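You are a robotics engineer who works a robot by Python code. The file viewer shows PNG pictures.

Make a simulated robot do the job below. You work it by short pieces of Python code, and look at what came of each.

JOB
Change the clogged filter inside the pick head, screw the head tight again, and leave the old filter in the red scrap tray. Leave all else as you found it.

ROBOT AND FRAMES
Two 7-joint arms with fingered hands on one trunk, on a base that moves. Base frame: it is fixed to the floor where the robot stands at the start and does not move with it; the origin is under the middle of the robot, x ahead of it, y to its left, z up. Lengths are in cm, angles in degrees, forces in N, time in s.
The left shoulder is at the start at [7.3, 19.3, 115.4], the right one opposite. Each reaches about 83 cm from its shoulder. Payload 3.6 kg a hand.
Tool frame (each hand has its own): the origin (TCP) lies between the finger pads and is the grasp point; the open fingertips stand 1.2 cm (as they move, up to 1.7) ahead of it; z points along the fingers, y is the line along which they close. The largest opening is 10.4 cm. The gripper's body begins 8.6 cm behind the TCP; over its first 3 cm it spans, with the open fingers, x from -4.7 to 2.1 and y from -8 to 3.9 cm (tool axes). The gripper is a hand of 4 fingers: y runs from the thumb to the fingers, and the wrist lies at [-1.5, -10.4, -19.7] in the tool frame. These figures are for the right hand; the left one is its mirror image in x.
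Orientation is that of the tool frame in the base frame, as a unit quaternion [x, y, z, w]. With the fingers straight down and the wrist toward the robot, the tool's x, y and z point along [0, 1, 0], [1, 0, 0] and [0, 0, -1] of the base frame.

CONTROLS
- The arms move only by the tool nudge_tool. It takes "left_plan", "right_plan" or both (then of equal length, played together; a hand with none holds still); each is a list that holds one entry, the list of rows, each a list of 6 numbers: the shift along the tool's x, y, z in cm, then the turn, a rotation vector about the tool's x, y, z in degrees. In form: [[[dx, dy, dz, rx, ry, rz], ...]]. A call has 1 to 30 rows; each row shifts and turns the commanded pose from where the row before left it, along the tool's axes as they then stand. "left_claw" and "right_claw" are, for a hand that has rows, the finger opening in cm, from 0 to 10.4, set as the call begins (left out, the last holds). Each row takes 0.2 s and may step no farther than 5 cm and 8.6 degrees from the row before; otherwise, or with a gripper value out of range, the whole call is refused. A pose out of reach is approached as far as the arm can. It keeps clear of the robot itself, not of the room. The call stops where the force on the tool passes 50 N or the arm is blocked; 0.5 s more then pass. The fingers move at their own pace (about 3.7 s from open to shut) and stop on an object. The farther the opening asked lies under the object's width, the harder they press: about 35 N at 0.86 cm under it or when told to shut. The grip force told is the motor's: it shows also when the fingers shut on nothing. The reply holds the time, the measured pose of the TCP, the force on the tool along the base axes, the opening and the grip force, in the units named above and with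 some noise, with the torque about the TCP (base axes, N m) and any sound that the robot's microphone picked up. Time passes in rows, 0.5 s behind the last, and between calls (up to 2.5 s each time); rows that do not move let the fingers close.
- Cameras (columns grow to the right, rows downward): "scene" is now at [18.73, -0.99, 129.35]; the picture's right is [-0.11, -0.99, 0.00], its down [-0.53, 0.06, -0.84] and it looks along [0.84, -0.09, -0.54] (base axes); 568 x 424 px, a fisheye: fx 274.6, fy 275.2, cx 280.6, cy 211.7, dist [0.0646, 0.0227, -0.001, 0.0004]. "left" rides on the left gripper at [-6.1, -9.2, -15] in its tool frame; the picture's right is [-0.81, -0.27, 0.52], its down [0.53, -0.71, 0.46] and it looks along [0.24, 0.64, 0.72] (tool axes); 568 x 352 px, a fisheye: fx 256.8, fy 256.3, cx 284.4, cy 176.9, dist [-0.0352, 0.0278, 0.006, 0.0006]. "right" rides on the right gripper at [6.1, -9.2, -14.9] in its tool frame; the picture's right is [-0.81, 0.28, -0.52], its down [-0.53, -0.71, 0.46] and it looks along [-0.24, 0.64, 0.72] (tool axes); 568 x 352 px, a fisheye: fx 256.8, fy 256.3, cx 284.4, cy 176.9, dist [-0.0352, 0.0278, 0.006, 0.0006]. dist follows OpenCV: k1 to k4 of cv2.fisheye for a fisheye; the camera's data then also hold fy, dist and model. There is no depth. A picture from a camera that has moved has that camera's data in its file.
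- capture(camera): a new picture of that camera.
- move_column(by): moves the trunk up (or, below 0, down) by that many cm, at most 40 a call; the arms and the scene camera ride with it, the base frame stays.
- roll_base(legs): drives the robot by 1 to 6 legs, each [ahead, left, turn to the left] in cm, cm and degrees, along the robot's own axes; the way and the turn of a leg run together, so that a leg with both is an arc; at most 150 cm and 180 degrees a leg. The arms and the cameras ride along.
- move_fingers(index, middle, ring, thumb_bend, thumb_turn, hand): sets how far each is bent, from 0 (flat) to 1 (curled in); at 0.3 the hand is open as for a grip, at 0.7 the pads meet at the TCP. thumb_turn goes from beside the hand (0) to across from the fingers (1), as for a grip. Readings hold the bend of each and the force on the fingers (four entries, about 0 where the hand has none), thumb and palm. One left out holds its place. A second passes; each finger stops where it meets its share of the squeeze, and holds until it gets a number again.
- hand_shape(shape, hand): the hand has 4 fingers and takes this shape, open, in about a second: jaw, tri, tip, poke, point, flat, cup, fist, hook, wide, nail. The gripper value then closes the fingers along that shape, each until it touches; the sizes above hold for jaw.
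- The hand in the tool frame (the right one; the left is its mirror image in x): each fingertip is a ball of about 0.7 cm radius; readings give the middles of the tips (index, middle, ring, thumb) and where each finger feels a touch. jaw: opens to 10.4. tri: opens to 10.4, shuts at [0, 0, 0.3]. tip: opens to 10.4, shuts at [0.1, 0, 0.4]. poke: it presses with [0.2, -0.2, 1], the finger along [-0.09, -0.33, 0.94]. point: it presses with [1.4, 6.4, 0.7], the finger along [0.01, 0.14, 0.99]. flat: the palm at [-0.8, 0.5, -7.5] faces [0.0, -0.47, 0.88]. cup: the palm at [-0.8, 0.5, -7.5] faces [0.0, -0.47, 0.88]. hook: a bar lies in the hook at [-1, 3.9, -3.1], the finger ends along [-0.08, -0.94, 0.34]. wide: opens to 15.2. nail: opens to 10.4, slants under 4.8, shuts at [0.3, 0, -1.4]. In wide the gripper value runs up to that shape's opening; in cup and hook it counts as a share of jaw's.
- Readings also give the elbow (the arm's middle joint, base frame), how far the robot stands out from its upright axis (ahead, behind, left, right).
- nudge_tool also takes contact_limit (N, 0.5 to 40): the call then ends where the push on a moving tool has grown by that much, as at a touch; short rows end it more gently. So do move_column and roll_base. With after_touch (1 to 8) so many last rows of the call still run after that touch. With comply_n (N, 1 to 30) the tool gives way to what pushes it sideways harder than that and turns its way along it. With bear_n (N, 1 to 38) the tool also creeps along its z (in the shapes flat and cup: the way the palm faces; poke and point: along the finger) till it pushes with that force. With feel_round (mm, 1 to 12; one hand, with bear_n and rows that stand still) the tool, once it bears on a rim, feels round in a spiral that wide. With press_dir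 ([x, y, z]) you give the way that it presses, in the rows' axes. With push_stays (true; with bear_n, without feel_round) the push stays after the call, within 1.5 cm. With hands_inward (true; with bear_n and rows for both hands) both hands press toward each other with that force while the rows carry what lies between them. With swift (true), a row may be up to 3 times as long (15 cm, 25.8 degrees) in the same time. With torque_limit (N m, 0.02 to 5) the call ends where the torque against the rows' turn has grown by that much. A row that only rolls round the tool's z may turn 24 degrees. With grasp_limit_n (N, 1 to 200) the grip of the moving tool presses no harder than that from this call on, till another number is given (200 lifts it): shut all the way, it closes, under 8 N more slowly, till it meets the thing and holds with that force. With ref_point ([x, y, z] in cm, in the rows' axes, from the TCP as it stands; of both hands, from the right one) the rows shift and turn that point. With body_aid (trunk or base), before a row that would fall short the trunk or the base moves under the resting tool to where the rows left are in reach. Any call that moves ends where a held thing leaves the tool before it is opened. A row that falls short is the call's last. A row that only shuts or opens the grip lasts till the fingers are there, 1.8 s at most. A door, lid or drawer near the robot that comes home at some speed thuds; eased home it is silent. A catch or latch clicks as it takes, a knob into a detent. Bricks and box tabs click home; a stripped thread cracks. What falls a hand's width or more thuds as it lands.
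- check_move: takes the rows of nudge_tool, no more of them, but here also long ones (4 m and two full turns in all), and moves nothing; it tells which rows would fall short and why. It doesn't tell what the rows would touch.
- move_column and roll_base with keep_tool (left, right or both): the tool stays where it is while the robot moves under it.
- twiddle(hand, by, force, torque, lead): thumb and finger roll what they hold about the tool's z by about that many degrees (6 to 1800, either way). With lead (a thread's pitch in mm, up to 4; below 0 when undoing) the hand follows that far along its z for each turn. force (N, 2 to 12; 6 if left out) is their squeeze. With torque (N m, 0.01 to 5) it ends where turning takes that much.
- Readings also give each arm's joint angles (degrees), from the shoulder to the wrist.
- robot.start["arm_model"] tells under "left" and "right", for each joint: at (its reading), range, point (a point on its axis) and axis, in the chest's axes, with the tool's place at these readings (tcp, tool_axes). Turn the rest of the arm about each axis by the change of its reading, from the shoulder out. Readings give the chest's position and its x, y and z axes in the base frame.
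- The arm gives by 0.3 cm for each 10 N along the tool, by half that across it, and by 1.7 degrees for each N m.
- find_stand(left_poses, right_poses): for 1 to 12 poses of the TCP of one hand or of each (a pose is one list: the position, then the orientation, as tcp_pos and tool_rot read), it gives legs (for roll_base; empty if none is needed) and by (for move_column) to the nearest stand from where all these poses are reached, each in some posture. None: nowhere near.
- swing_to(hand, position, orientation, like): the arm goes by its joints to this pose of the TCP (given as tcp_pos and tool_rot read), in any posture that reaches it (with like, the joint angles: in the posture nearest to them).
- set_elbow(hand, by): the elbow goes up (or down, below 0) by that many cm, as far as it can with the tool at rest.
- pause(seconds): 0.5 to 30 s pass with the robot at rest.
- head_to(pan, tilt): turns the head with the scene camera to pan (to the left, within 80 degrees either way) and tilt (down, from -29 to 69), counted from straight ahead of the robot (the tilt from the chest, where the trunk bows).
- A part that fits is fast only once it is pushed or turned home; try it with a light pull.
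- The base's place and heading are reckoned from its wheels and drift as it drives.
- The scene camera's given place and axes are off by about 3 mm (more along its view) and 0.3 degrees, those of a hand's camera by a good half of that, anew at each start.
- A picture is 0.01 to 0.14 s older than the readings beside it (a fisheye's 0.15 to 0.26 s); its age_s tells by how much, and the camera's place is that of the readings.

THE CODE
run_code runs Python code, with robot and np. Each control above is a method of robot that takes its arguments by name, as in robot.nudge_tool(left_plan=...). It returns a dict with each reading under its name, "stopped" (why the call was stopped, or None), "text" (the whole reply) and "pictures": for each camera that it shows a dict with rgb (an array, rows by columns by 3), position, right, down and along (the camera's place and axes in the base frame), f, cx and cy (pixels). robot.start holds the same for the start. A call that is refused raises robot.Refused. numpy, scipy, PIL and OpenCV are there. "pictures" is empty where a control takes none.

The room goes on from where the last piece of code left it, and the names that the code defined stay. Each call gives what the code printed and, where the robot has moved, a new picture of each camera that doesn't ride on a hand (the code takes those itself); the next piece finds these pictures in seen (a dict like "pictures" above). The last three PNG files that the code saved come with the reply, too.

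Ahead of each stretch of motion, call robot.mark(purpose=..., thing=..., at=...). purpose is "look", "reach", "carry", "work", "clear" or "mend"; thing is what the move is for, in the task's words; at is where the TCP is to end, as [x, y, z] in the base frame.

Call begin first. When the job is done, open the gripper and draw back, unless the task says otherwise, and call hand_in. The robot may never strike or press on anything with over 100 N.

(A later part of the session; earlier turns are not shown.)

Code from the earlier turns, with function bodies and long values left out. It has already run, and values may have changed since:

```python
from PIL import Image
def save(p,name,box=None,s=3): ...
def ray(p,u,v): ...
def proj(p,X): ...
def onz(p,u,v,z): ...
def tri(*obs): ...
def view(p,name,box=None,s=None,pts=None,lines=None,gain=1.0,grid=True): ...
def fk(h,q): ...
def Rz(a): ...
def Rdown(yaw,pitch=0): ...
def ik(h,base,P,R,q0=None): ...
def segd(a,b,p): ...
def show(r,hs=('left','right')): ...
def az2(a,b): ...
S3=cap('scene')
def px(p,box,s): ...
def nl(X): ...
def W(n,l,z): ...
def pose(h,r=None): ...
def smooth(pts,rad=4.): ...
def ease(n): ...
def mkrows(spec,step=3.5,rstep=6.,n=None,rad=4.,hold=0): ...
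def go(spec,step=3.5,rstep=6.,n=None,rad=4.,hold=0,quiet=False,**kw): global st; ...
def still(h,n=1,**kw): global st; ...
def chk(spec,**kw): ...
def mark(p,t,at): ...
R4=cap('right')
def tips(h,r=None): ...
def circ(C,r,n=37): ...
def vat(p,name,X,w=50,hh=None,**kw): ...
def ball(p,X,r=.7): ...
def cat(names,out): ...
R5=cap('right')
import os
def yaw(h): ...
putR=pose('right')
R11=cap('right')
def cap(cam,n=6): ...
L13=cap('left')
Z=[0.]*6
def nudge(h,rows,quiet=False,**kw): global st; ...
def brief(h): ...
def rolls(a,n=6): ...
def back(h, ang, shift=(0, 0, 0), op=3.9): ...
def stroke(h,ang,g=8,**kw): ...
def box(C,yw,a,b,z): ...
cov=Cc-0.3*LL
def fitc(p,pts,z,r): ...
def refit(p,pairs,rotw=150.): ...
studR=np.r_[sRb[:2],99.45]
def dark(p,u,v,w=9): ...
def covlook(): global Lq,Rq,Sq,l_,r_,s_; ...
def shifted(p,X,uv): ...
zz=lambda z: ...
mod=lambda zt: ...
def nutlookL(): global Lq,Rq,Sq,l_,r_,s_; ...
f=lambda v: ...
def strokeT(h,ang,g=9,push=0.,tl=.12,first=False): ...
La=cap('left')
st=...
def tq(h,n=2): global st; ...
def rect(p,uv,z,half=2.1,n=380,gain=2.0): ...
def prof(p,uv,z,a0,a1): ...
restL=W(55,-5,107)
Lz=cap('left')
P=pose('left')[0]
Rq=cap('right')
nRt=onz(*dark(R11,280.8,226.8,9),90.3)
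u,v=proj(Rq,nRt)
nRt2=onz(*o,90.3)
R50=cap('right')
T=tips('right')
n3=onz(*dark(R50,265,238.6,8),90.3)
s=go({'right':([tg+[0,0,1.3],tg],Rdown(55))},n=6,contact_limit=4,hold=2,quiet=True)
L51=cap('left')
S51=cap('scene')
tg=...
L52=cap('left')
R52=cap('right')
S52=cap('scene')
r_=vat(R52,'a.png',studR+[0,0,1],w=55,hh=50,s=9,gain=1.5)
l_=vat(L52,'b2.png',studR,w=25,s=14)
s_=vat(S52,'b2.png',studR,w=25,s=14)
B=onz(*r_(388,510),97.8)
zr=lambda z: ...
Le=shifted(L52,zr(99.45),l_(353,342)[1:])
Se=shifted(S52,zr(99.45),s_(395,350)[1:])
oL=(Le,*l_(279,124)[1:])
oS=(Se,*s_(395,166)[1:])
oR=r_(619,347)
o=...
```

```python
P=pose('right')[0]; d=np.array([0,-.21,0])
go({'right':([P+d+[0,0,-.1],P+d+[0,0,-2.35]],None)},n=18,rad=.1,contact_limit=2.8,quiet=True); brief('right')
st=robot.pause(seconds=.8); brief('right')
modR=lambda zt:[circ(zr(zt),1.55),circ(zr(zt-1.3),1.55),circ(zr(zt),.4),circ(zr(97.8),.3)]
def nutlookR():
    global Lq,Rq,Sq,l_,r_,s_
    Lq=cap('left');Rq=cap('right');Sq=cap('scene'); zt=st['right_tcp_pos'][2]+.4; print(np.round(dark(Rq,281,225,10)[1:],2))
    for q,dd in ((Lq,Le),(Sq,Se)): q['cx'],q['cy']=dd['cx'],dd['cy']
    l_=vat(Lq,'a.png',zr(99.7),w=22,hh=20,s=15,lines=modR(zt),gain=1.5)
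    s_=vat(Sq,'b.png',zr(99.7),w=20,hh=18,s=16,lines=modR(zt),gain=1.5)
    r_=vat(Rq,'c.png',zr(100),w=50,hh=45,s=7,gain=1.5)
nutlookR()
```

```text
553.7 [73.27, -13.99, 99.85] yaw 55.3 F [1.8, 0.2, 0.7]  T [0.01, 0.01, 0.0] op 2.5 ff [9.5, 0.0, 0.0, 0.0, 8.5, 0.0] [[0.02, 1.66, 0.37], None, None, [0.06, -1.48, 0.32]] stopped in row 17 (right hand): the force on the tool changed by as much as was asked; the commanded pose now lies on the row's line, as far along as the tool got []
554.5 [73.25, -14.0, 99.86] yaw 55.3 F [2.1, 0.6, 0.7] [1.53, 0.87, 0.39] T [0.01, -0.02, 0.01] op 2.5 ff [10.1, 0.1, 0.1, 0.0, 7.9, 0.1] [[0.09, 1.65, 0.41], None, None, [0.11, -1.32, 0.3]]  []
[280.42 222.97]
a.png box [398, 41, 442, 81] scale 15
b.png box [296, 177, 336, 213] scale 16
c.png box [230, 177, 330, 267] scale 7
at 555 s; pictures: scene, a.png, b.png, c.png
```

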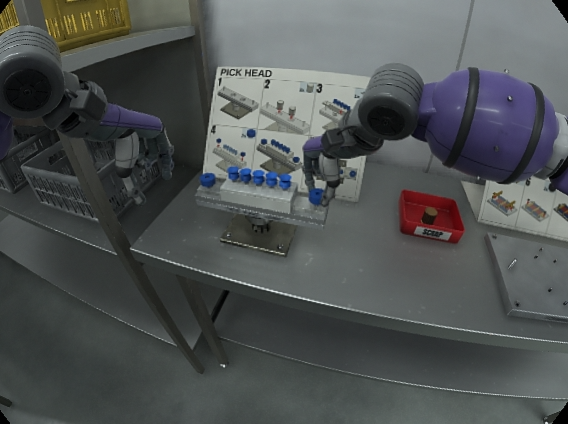

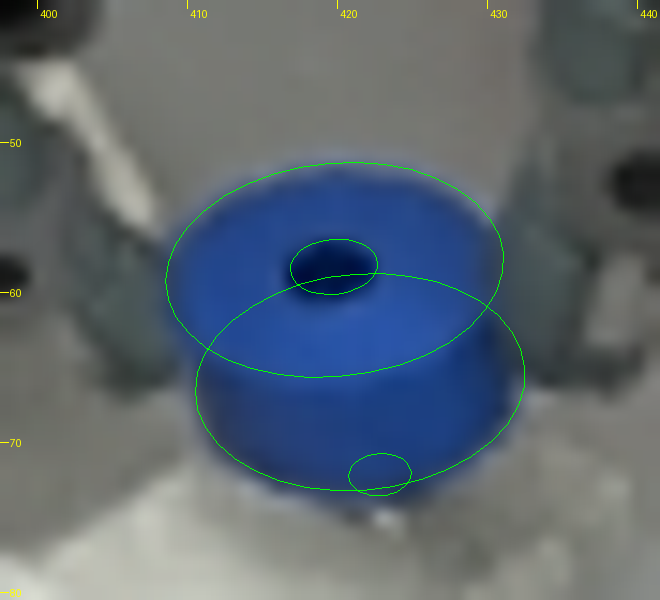

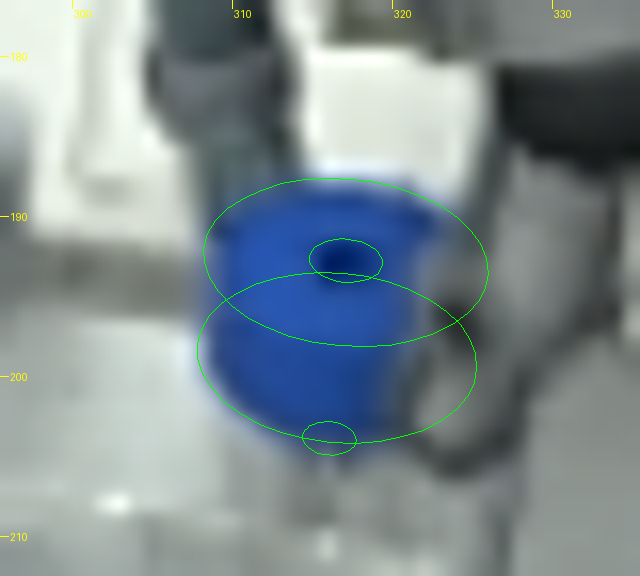

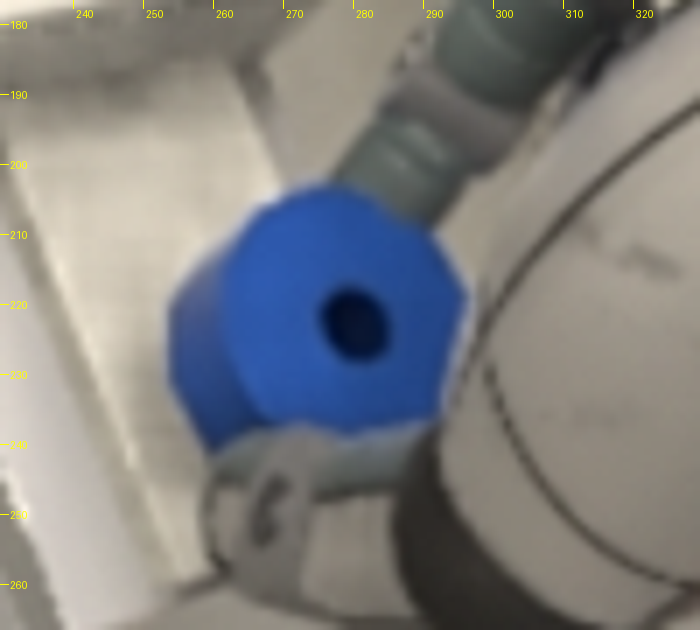

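```python
P,R=pose('right'); c=onz(*dark(Rq,280.4,223,9),P[2]+.4); ref=R.T@(c-P); ref[2]=0; print(c,ref)
mark('work','right thumb nut, screwed down',[c[0],c[1],99.45])
y0=yaw('right')
s=nudge('right',[[0,.03,.06,0,0,2]]+rolls(88,15),ref_point=[float(x) for x in ref],contact_limit=15,torque_limit=.12); totR=y0-yaw('right')
sh=pose('right')[1]@ref*.8
for i in range(4):
    if s: break
    if back('right',-90,(sh[0],sh[1],.04) if i==0 else (0,0,.06-.025)): brief('right'); break
    y0=yaw('right'); s=strokeT('right',90,g=10,push=.06); totR+=y0-yaw('right')
    print('   ',round(totR),np.round(dark(cap('left',2),419.7,59,5)[1:],2),np.round(dark(cap('right',2),281,225,10)[1:],2))
    if np.linalg.norm(st['right_wrist_force'])>9: s='side force'
if not s:
    nudge('right',[[0,0,-.08,0,0,0]]*3+[Z]*4); print(np.round(dark(cap('left',2),419.7,59,5)[1:],2))
nutlookR()
```

```text
[ 72.88380526 -13.90995245 100.26      ] [ 0.35218212 -0.13495377  0.        ]
558.1 [72.91, -14.06, 99.77] yaw -35.1 F [5.1, 6.7, 0.4]  T [0.04, -0.03, 0.06] op 2.48 ff [10.0, 0.0, 0.0, 0.0, 8.9, 0.0] [[0.06, 1.55, 0.41], None, None, [0.23, -1.41, 0.28]]  []
564.0 [73.03, -13.69, 99.77] yaw -34.7 F [6.2, 6.2, -0.3]  T [0.01, -0.02, 0.07] op 2.5 ff [9.5, 0.1, 0.0, 0.0, 8.7, 0.1] [[0.04, 1.62, 0.41], None, None, [0.21, -1.32, 0.2]]  []
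    180 [421.86  58.69] [281.61 222.59]
570.6 [72.94, -13.78, 99.58] yaw -35.0 F [4.7, 8.4, -0.3]  T [0.05, -0.02, 0.04] op 2.85 ff [7.6, 0.0, 0.0, 0.0, 8.7, 0.0] [[0.12, 1.85, 0.28], None, None, [0.32, -1.12, 0.36]]  []
    271 [421.33  58.64] [282.53 221.34]
[282.53 221.35]
a.png box [397, 41, 441, 81] scale 15
b.png box [297, 177, 337, 213] scale 16
c.png box [233, 176, 333, 266] scale 7
at 571 s; pictures: scene, a.png, b.png, c.png
```

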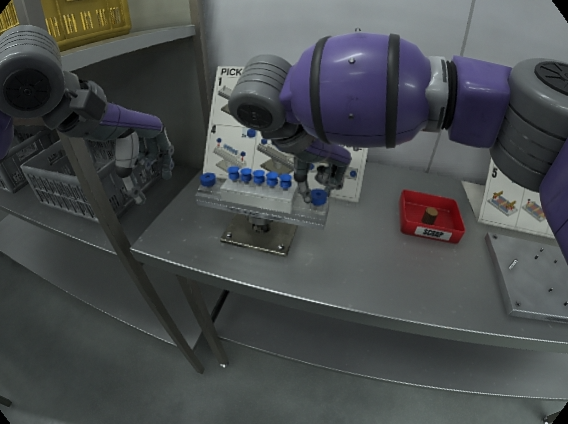

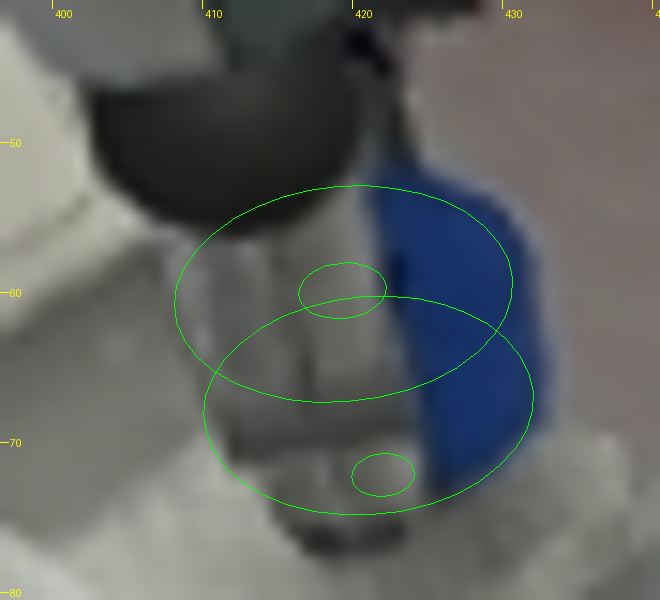

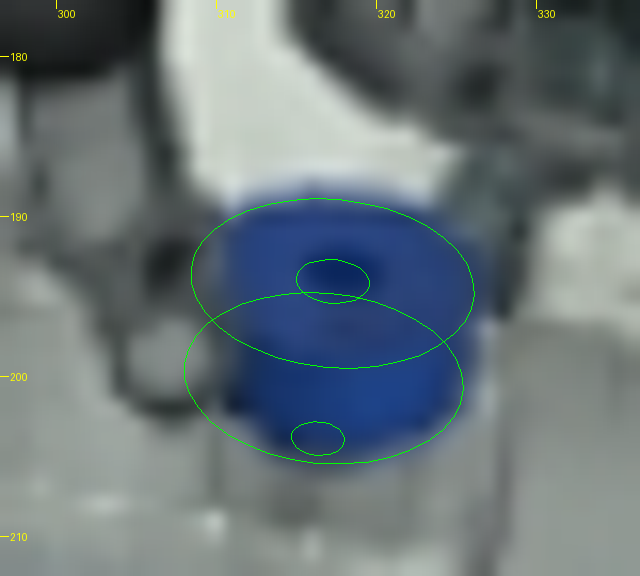

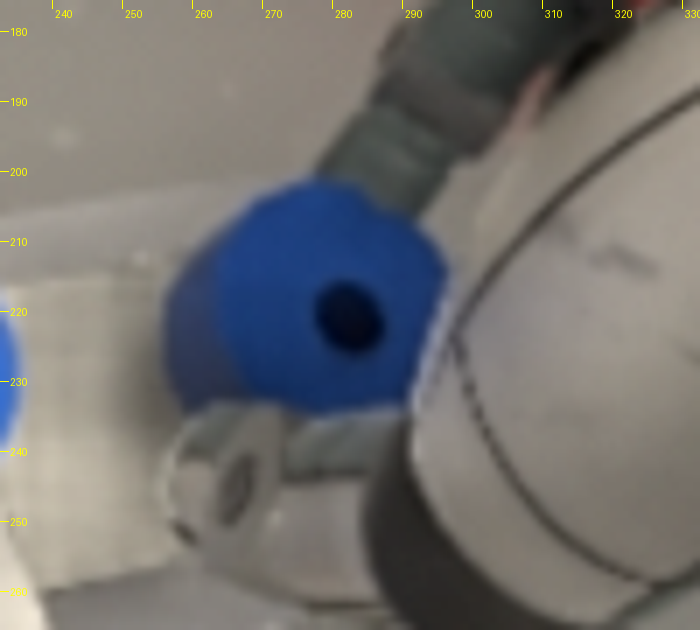

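```python
s=None
for i in range(3):
    if back('right',-90,(.19,.2,.04) if i==0 else (0,0,.06-.025)): brief('right'); s=1; break
    print('   open',np.round(dark(cap('left',2),419.7,59,5)[1:],2),np.round(dark(cap('right',2),281,225,10)[1:],2))
    y0=yaw('right'); s=strokeT('right',90,g=10,push=.06); totR+=y0-yaw('right')
    print('   ',round(totR),np.round(dark(cap('right',2),281,225,10)[1:],2))
    if np.linalg.norm(st['right_wrist_force'])>9: s='side force'
    if s: break
if not s:
    Sa=cap('scene'); nudge('right',[[0,0,-.08,0,0,0]]*3+[Z]*4); print(np.round(dark(Sa,317,193.3,3)[1:],2),np.round(dark(cap('scene'),317,193.3,3)[1:],2))
```

```text
open [419.53  59.13] [284.31 226.59]
576.5 [73.19, -13.62, 99.64] yaw -35.0 F [5.0, 2.1, 0.2]  T [0.0, -0.06, 0.02] op 2.53 ff [10.1, 0.0, 0.0, 0.1, 7.8, 0.0] [[0.01, 1.6, 0.42], None, None, [0.12, -1.26, 0.29]]  []
    361 [283.35 225.03]
   open [419.59  59.42] [283.74 227.22]
583.3 [73.11, -13.57, 99.75] yaw -35.1 F [6.2, 4.3, 1.2]  T [0.01, -0.04, 0.05] op 2.63 ff [10.1, 0.0, 0.1, 0.0, 7.6, 0.0] [[0.1, 1.61, 0.4], None, None, [0.26, -1.39, 0.31]]  []
    451 [282.78 225.1 ]
   open [419.58  59.43] [283.26 226.88]
589.6 [73.16, -13.63, 99.63] yaw -35.0 F [5.4, 2.1, 0.4]  T [-0.01, 0.01, 0.04] op 2.47 ff [11.0, 0.1, 0.0, 0.1, 7.8, 0.0] [[-0.02, 1.59, 0.42], None, None, [0.09, -1.43, 0.31]]  []
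    541 [282.69 225.7 ]
591.1 [73.3, -13.68, 99.49] yaw -35.2 F [5.5, 2.6, -3.2] [5.18, 2.27, -3.07] T [-0.01, 0.0, 0.01] op 2.43 ff [10.3, 0.0, 0.0, 0.0, 7.6, 0.0] [[-0.03, 1.63, 0.44], None, None, [0.07, -1.47, 0.3]]  []
[317.06 193.29] [317.13 193.32]
at 591 s; pictures: scene
```

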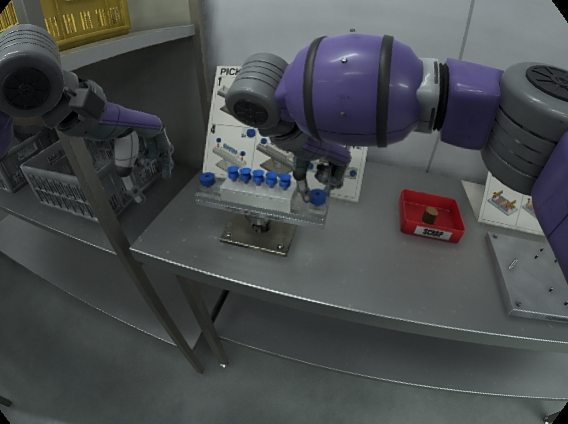

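```python
for i in range(14):
    if back('right',-90,(.22,-.1,-.24+.03) if i==0 else (0,0,0)): brief('right'); break
    o=(np.round(dark(cap('left',2),419.7,59.3+(totR-400)/360*.55,5)[1:],2),np.round(dark(cap('right',2),281,225,10)[1:],2))
    y0=yaw('right'); s=strokeT('right',90,g=10,push=.025); totR+=y0-yaw('right')
    print('   ',round(totR),o)
    if s or st['right_wrist_torque'][2]>.11 or np.linalg.norm(st['right_wrist_force'])>9: break
show(st,()); nutlookR()
```

```text
597.9 [73.28, -13.84, 99.53] yaw -35.3 F [3.7, 0.1, 0.4]  T [-0.01, -0.04, 0.03] op 2.29 ff [11.1, 0.1, 0.0, 0.1, 8.7, 0.1] [[0.08, 1.38, 0.51], None, None, [0.15, -1.5, 0.3]]  []
    632 (array([419.53,  59.47]), array([282.34, 225.7 ]))
603.3 [73.34, -13.82, 99.63] yaw -35.0 F [1.3, 1.9, -0.1]  T [0.03, -0.01, 0.04] op 2.5 ff [10.0, 0.0, 0.0, 0.0, 9.0, 0.0] [[0.0, 1.49, 0.37], None, None, [0.05, -1.51, 0.3]]  []
    722 (array([419.6 ,  59.61]), array([281.12, 225.4 ]))
608.7 [73.12, -13.72, 99.47] yaw -34.8 F [1.4, -1.1, 0.5]  T [-0.02, -0.02, 0.03] op 2.39 ff [10.5, 0.0, 0.0, 0.1, 8.6, 0.0] [[-0.03, 1.4, 0.46], None, None, [0.12, -1.48, 0.29]]  []
    812 (array([419.56,  60.03]), array([281. , 226.1]))
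614.4 [73.2, -13.93, 99.57] yaw -35.0 F [-0.7, 0.4, 0.4]  T [0.01, 0.04, 0.02] op 2.8 ff [8.6, 0.0, 0.1, 0.0, 8.5, 0.1] [[0.11, 1.48, 0.26], None, None, [-0.05, -1.51, 0.26]]  []
    901 (array([419.61,  60.17]), array([280.21, 226.07]))
620.2 [73.19, -13.93, 99.52] yaw -35.1 F [-0.3, -1.7, 0.8]  T [-0.06, -0.03, -0.01] op 2.73 ff [9.2, 0.0, 0.0, 0.0, 8.7, 0.0] [[0.1, 1.46, 0.4], None, None, [0.02, -1.53, 0.21]]  []
    992 (array([419.6 ,  60.13]), array([280.35, 225.51]))
625.7 [73.35, -13.81, 99.45] yaw -35.2 F [2.5, 1.7, 0.6]  T [-0.01, 0.01, 0.03] op 2.25 ff [10.7, 0.0, 0.0, 0.0, 9.6, 0.1] [[0.01, 1.52, 0.34], None, None, [0.13, -1.5, 0.37]]  []
    1082 (array([419.57,  60.28]), array([281.35, 226.75]))
631.4 [73.18, -13.76, 99.52] yaw -35.0 F [2.2, 0.9, -0.9]  T [-0.03, -0.04, 0.04] op 2.28 ff [10.3, 0.0, 0.0, 0.1, 8.8, 0.0] [[-0.05, 1.46, 0.46], None, None, [-0.01, -1.51, 0.31]]  []
    1172 (array([419.47,  60.26]), array([280.79, 226.51]))
637.1 [73.12, -13.72, 99.57] yaw -34.9 F [0.4, 0.6, 0.5]  T [0.01, 0.01, 0.03] op 2.66 ff [8.7, 0.0, 0.0, 0.0, 8.8, 0.1] [[0.08, 1.49, 0.33], None, None, [0.05, -1.5, 0.35]]  []
    1262 (array([419.79,  59.9 ]), array([279.52, 225.71]))
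642.6 [73.22, -13.81, 99.45] yaw -34.8 F [-0.7, -0.4, 0.3]  T [-0.01, 0.05, -0.01] op 2.53 ff [9.0, 0.1, 0.0, 0.1, 9.2, 0.0] [[-0.02, 1.51, 0.41], None, None, [0.04, -1.51, 0.3]]  []
    1352 (array([419.53,  59.89]), array([280.5 , 225.77]))
648.1 [73.22, -13.78, 99.45] yaw -35.2 F [2.9, 2.2, -0.3]  T [0.0, 0.01, 0.03] op 2.58 ff [9.8, 0.0, 0.0, 0.0, 8.6, 0.1] [[0.01, 1.57, 0.34], None, None, [0.07, -1.5, 0.23]]  []
    1442 (array([419.66,  60.52]), array([280.71, 226.38]))
653.7 [73.21, -13.78, 99.41] yaw -21.4 F [1.1, -0.5, 0.1]  T [0.04, 0.04, 0.18] op 2.63 ff [10.7, 0.0, 0.0, 0.0, 9.4, 0.0] [[-0.06, 1.49, 0.38], None, None, [-0.02, -1.5, 0.33]] stopped in row 8 (right hand): the torque grew by the amount asked; the commanded pose is now the measured one []
    1519 (array([419.48,  59.99]), array([280.88, 226.17]))
t 653.7 stopped stopped in row 8 (right hand): the torque grew by the amount asked; the commanded pose is now the measured one base [19.99, -34.86, 25.4] chest [25.07, -32.83, 116.27]
  >> right_touch: [[-0.06, 1.49, 0.38], -, -, [-0.02, -1.5, 0.33]]
  >> right joints allow a turn about the tool's z of: [70.0, -90.0]
  >> stopped in row 8 (right hand): the torque grew by the amount asked; the commanded pose is now the measured one
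[282.51 226.77]
a.png box [396, 41, 440, 81] scale 15
b.png box [296, 176, 336, 212] scale 16
c.png box [236, 181, 336, 271] scale 7
at 654 s; pictures: scene, a.png, b.png, c.png
```

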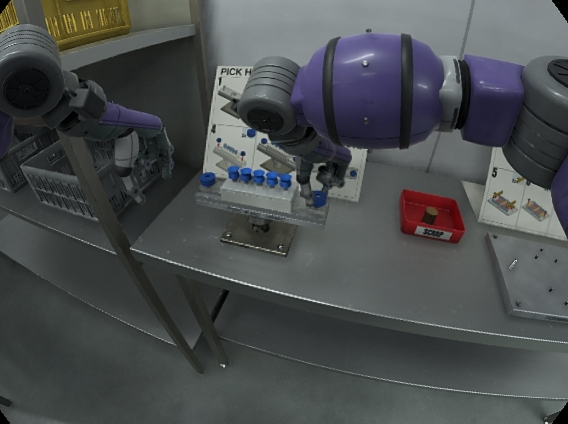

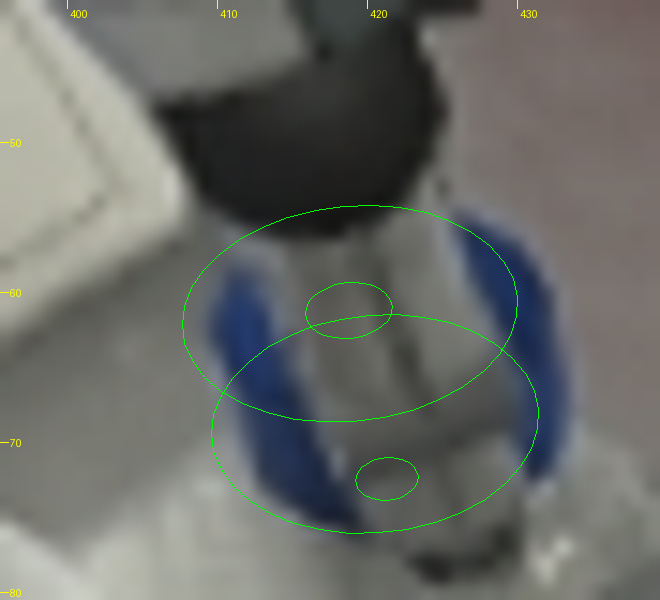

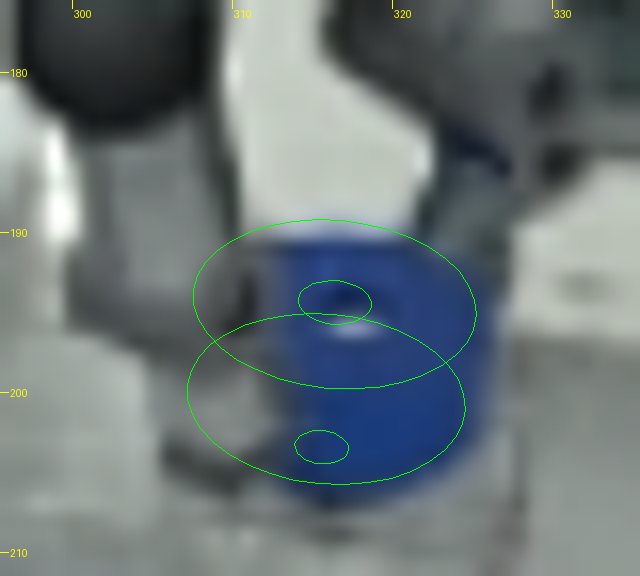

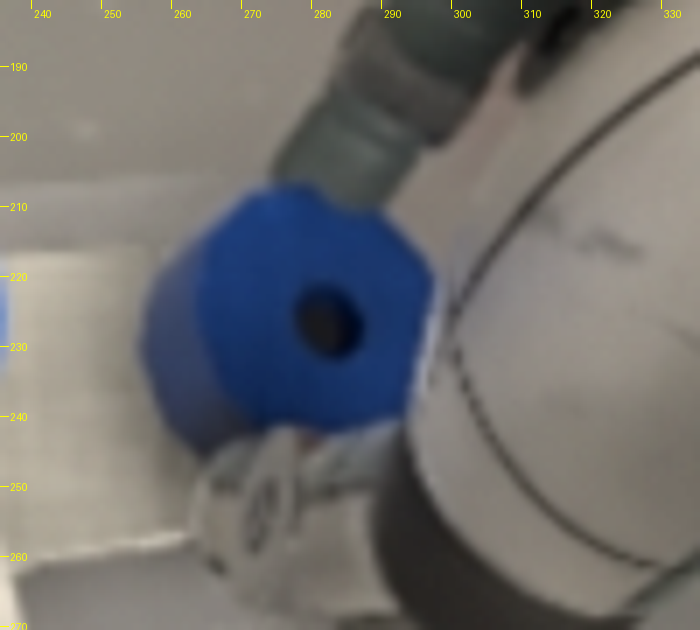

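```python
y0=yaw('right'); Rb=Rq
s=nudge('right',[Z]+[[0,0,0,0,0,2]]*10,right_claw=0,grasp_limit_n=24,torque_limit=.16,contact_limit=15); print('turned',y0-yaw('right')); show(st,()); print(tq('right'))
Rq=cap('right')
ims=[rect(p,dark(p,*uv,9)[1:],z,n=300) for p,uv,z in ((R4,(252.9,235.9),99.8),(R5,(284.2,226),99.8),(Rb,(282.5,226.8),99.8),(Rq,(282.5,226.8),99.8))]
Image.fromarray(np.hstack(ims)).save('a.png')
```

```text
656.2 [73.2, -13.83, 99.42] yaw -26.6 F [-1.2, -0.5, 0.3]  T [0.0, 0.01, 0.32] op 2.35 ff [24.7, 0.0, 0.0, 0.0, 25.1, 0.1] [[-0.05, 1.46, 0.32], None, None, [-0.11, -1.5, 0.14]] stopped in row 5 (right hand): the torque grew by the amount asked; the commanded pose is now the measured one []
turned 5.116626402377314
t 656.2 stopped stopped in row 5 (right hand): the torque grew by the amount asked; the commanded pose is now the measured one base [19.99, -34.85, 25.4] chest [25.01, -32.8, 116.44]
  >> right_touch: [[-0.05, 1.46, 0.32], -, -, [-0.11, -1.5, 0.14]]
  >> right joints allow a turn about the tool's z of: [60.0, -100.0]
  >> stopped in row 5 (right hand): the torque grew by the amount asked; the commanded pose is now the measured one
[0.32 0.37 0.33]
at 657 s; pictures: scene, a.png
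```

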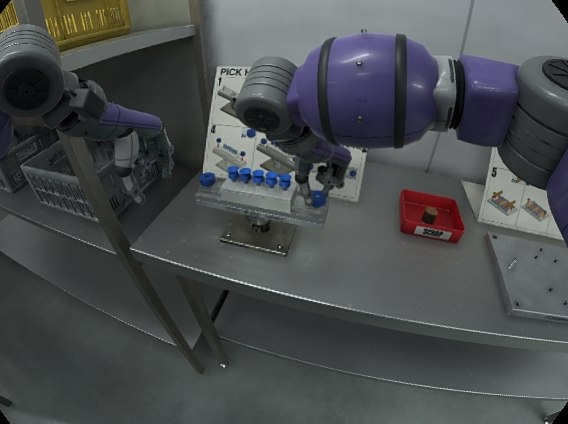

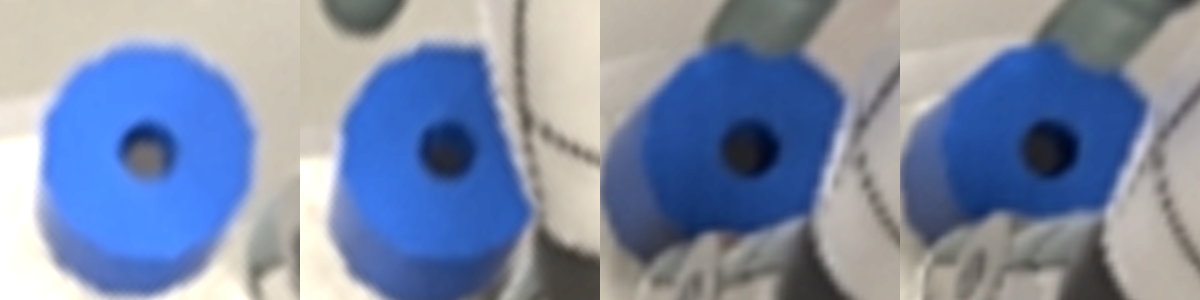

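```python
restR=W(57,-35,108)
mark('clear','right thumb nut',restR)
nudge('right',[Z],right_claw=5.0)
Rz_=cap('right'); P=pose('right')[0]
go({'right':([P+[0,0,7],restR],Rdown(15))},step=2.6,rad=3.5,quiet=True,hold=2); brief('right'); show(st,())
Lf=cap('left');Rf=cap('right');Sf=cap('scene')
ims=[rect(p,dark(p,*uv,9)[1:],z,n=320) for p,uv,z in ((L13,(286,227.5),99.65),(La,(285.5,226.7),99.55),(Lz,(284,228),99.55),(Rz_,(282,226),99.8))]
Image.fromarray(np.hstack(ims)).save('a.png')
vat(Rf,'b.png',cov,w=100,hh=75,s=6)
view(S3,'b1.png',(190,160,480,290),s=4,gain=1.3);view(Sf,'b2.png',(190,160,480,290),s=4,gain=1.3)
a,b=Image.open('b1.png'),Image.open('b2.png'); im=Image.new('RGB',(a.width,a.height*2)); im.paste(a,(0,0)); im.paste(b,(0,a.height)); im.save('c.png'); os.remove('b1.png');os.remove('b2.png')
```

```text
659.0 [73.2, -13.8, 99.43] yaw -27.1 F [0.7, 0.5, -0.5] [-0.07, -0.31, -0.13] T [-0.02, 0.02, 0.02] op 5.04 ff [0.0, 0.1, 0.0, 0.1, 0.0, 0.1]   []
661.9 [62.18, -24.44, 108.03] yaw 14.5 F [0.2, 0.0, 0.4] [-0.04, 0.18, 0.15] T [-0.02, 0.02, 0.04] op 4.97 ff [0.0, 0.0, 0.0, 0.1, 0.1, 0.0]   []
t 661.9 stopped None base [20.0, -34.85, 25.4] chest [24.94, -32.64, 116.33]
  >> left_mean force: [-0.04, -0.01, 0.14]
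  >> right_mean force: [-0.04, 0.18, 0.15]
  >> right joints allow a turn about the tool's z of: [280.0, -70.0]
b.png box [62, 14, 262, 164] scale 6
b1.png box [190, 160, 480, 290] scale 4
b2.png box [190, 160, 480, 290] scale 4
at 662 s; pictures: scene, a.png, b.png, c.png
```

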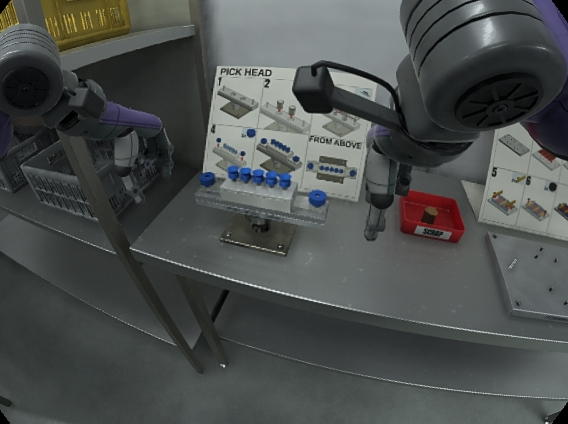

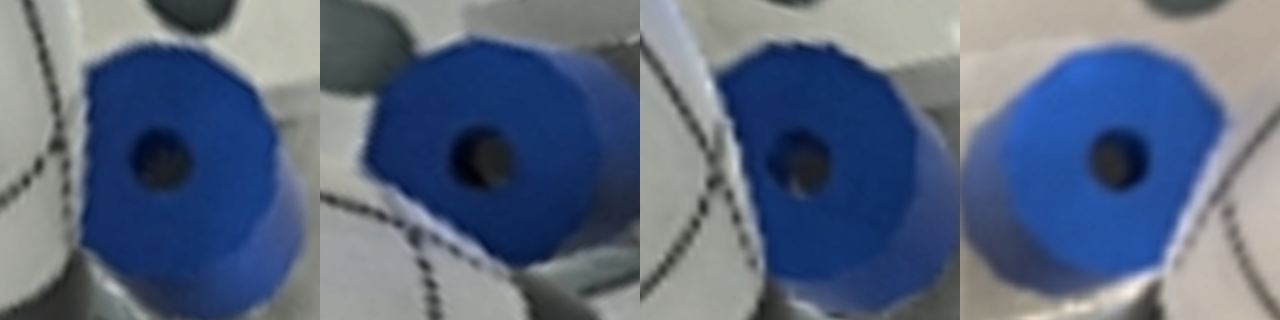

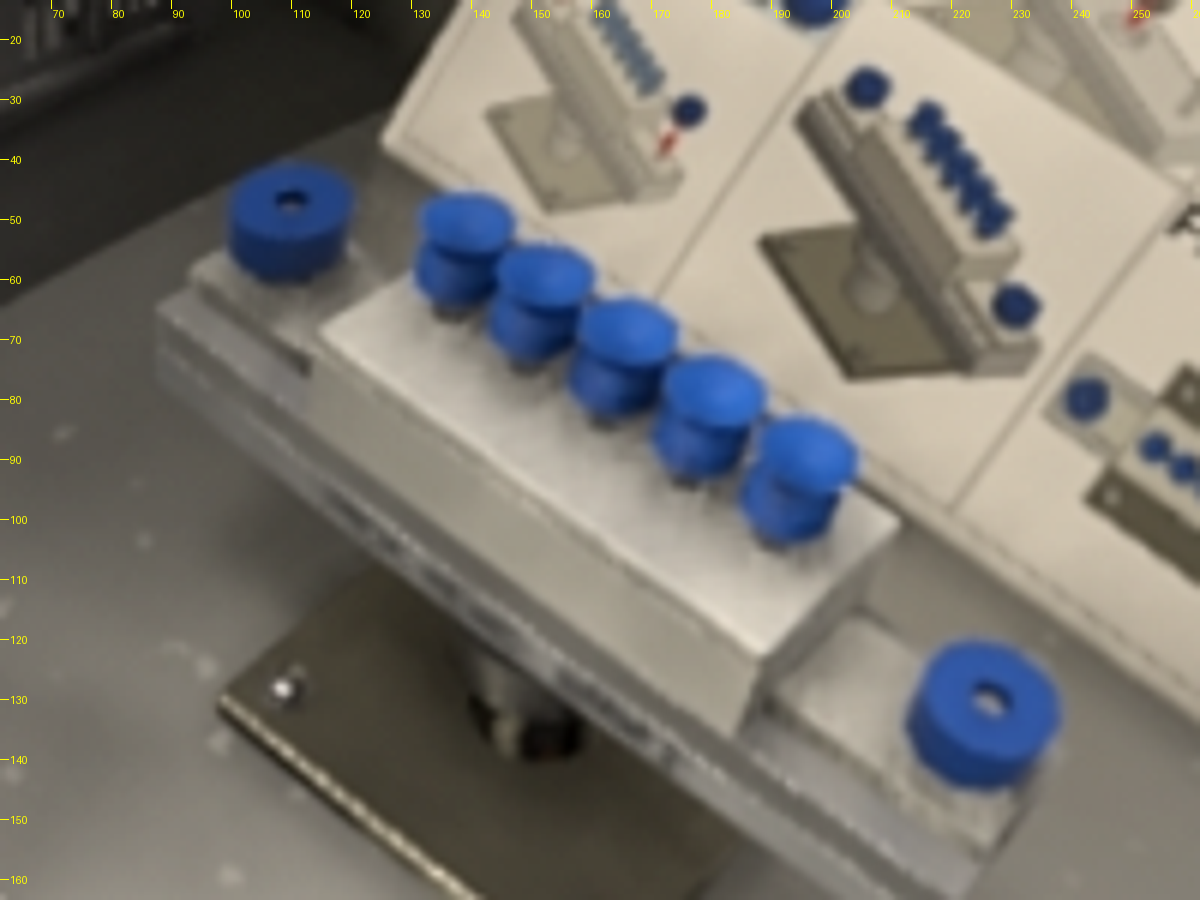

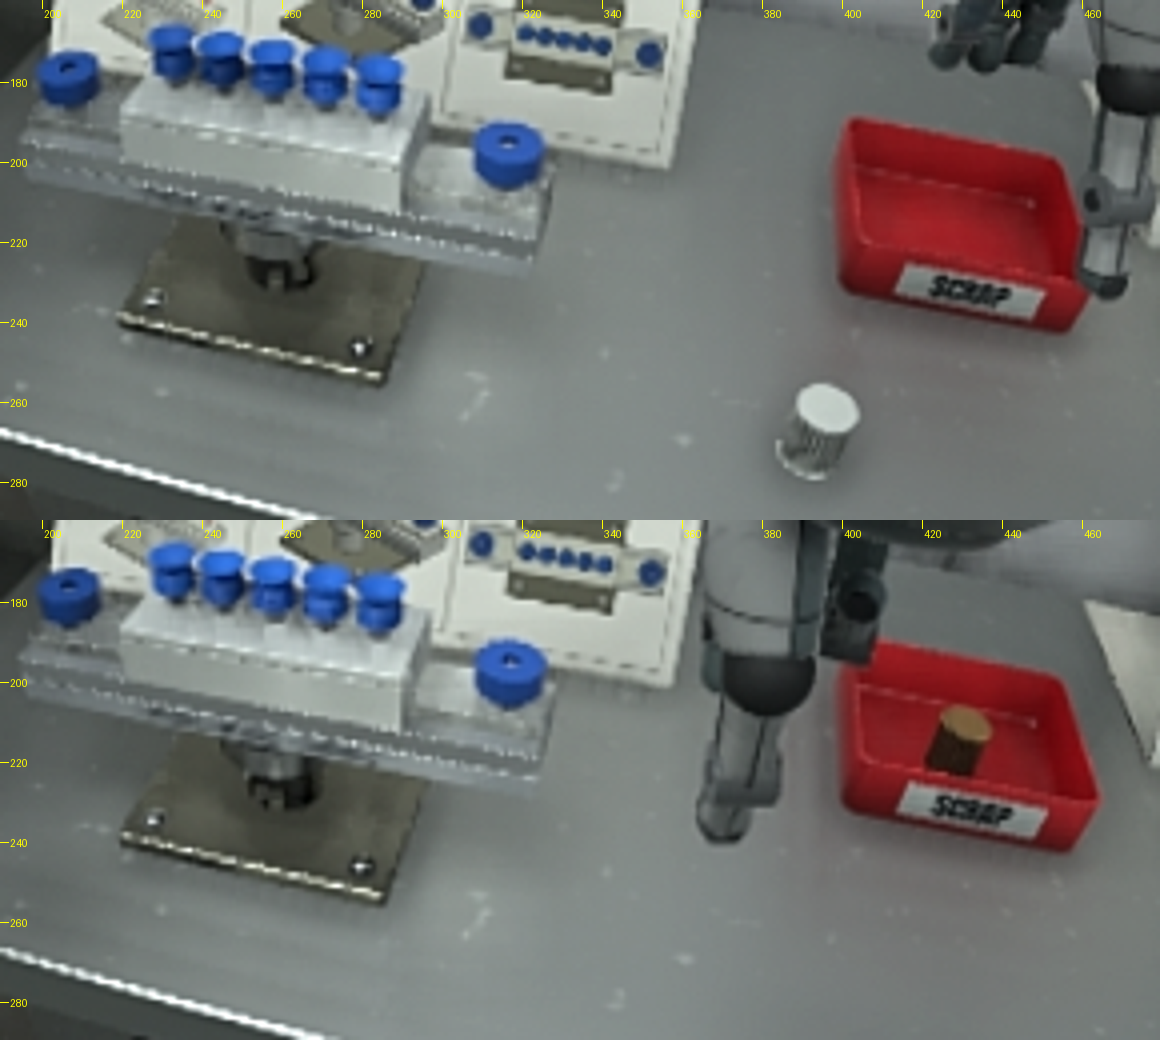

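Request:
hand_in()

```text
Handed in.
```

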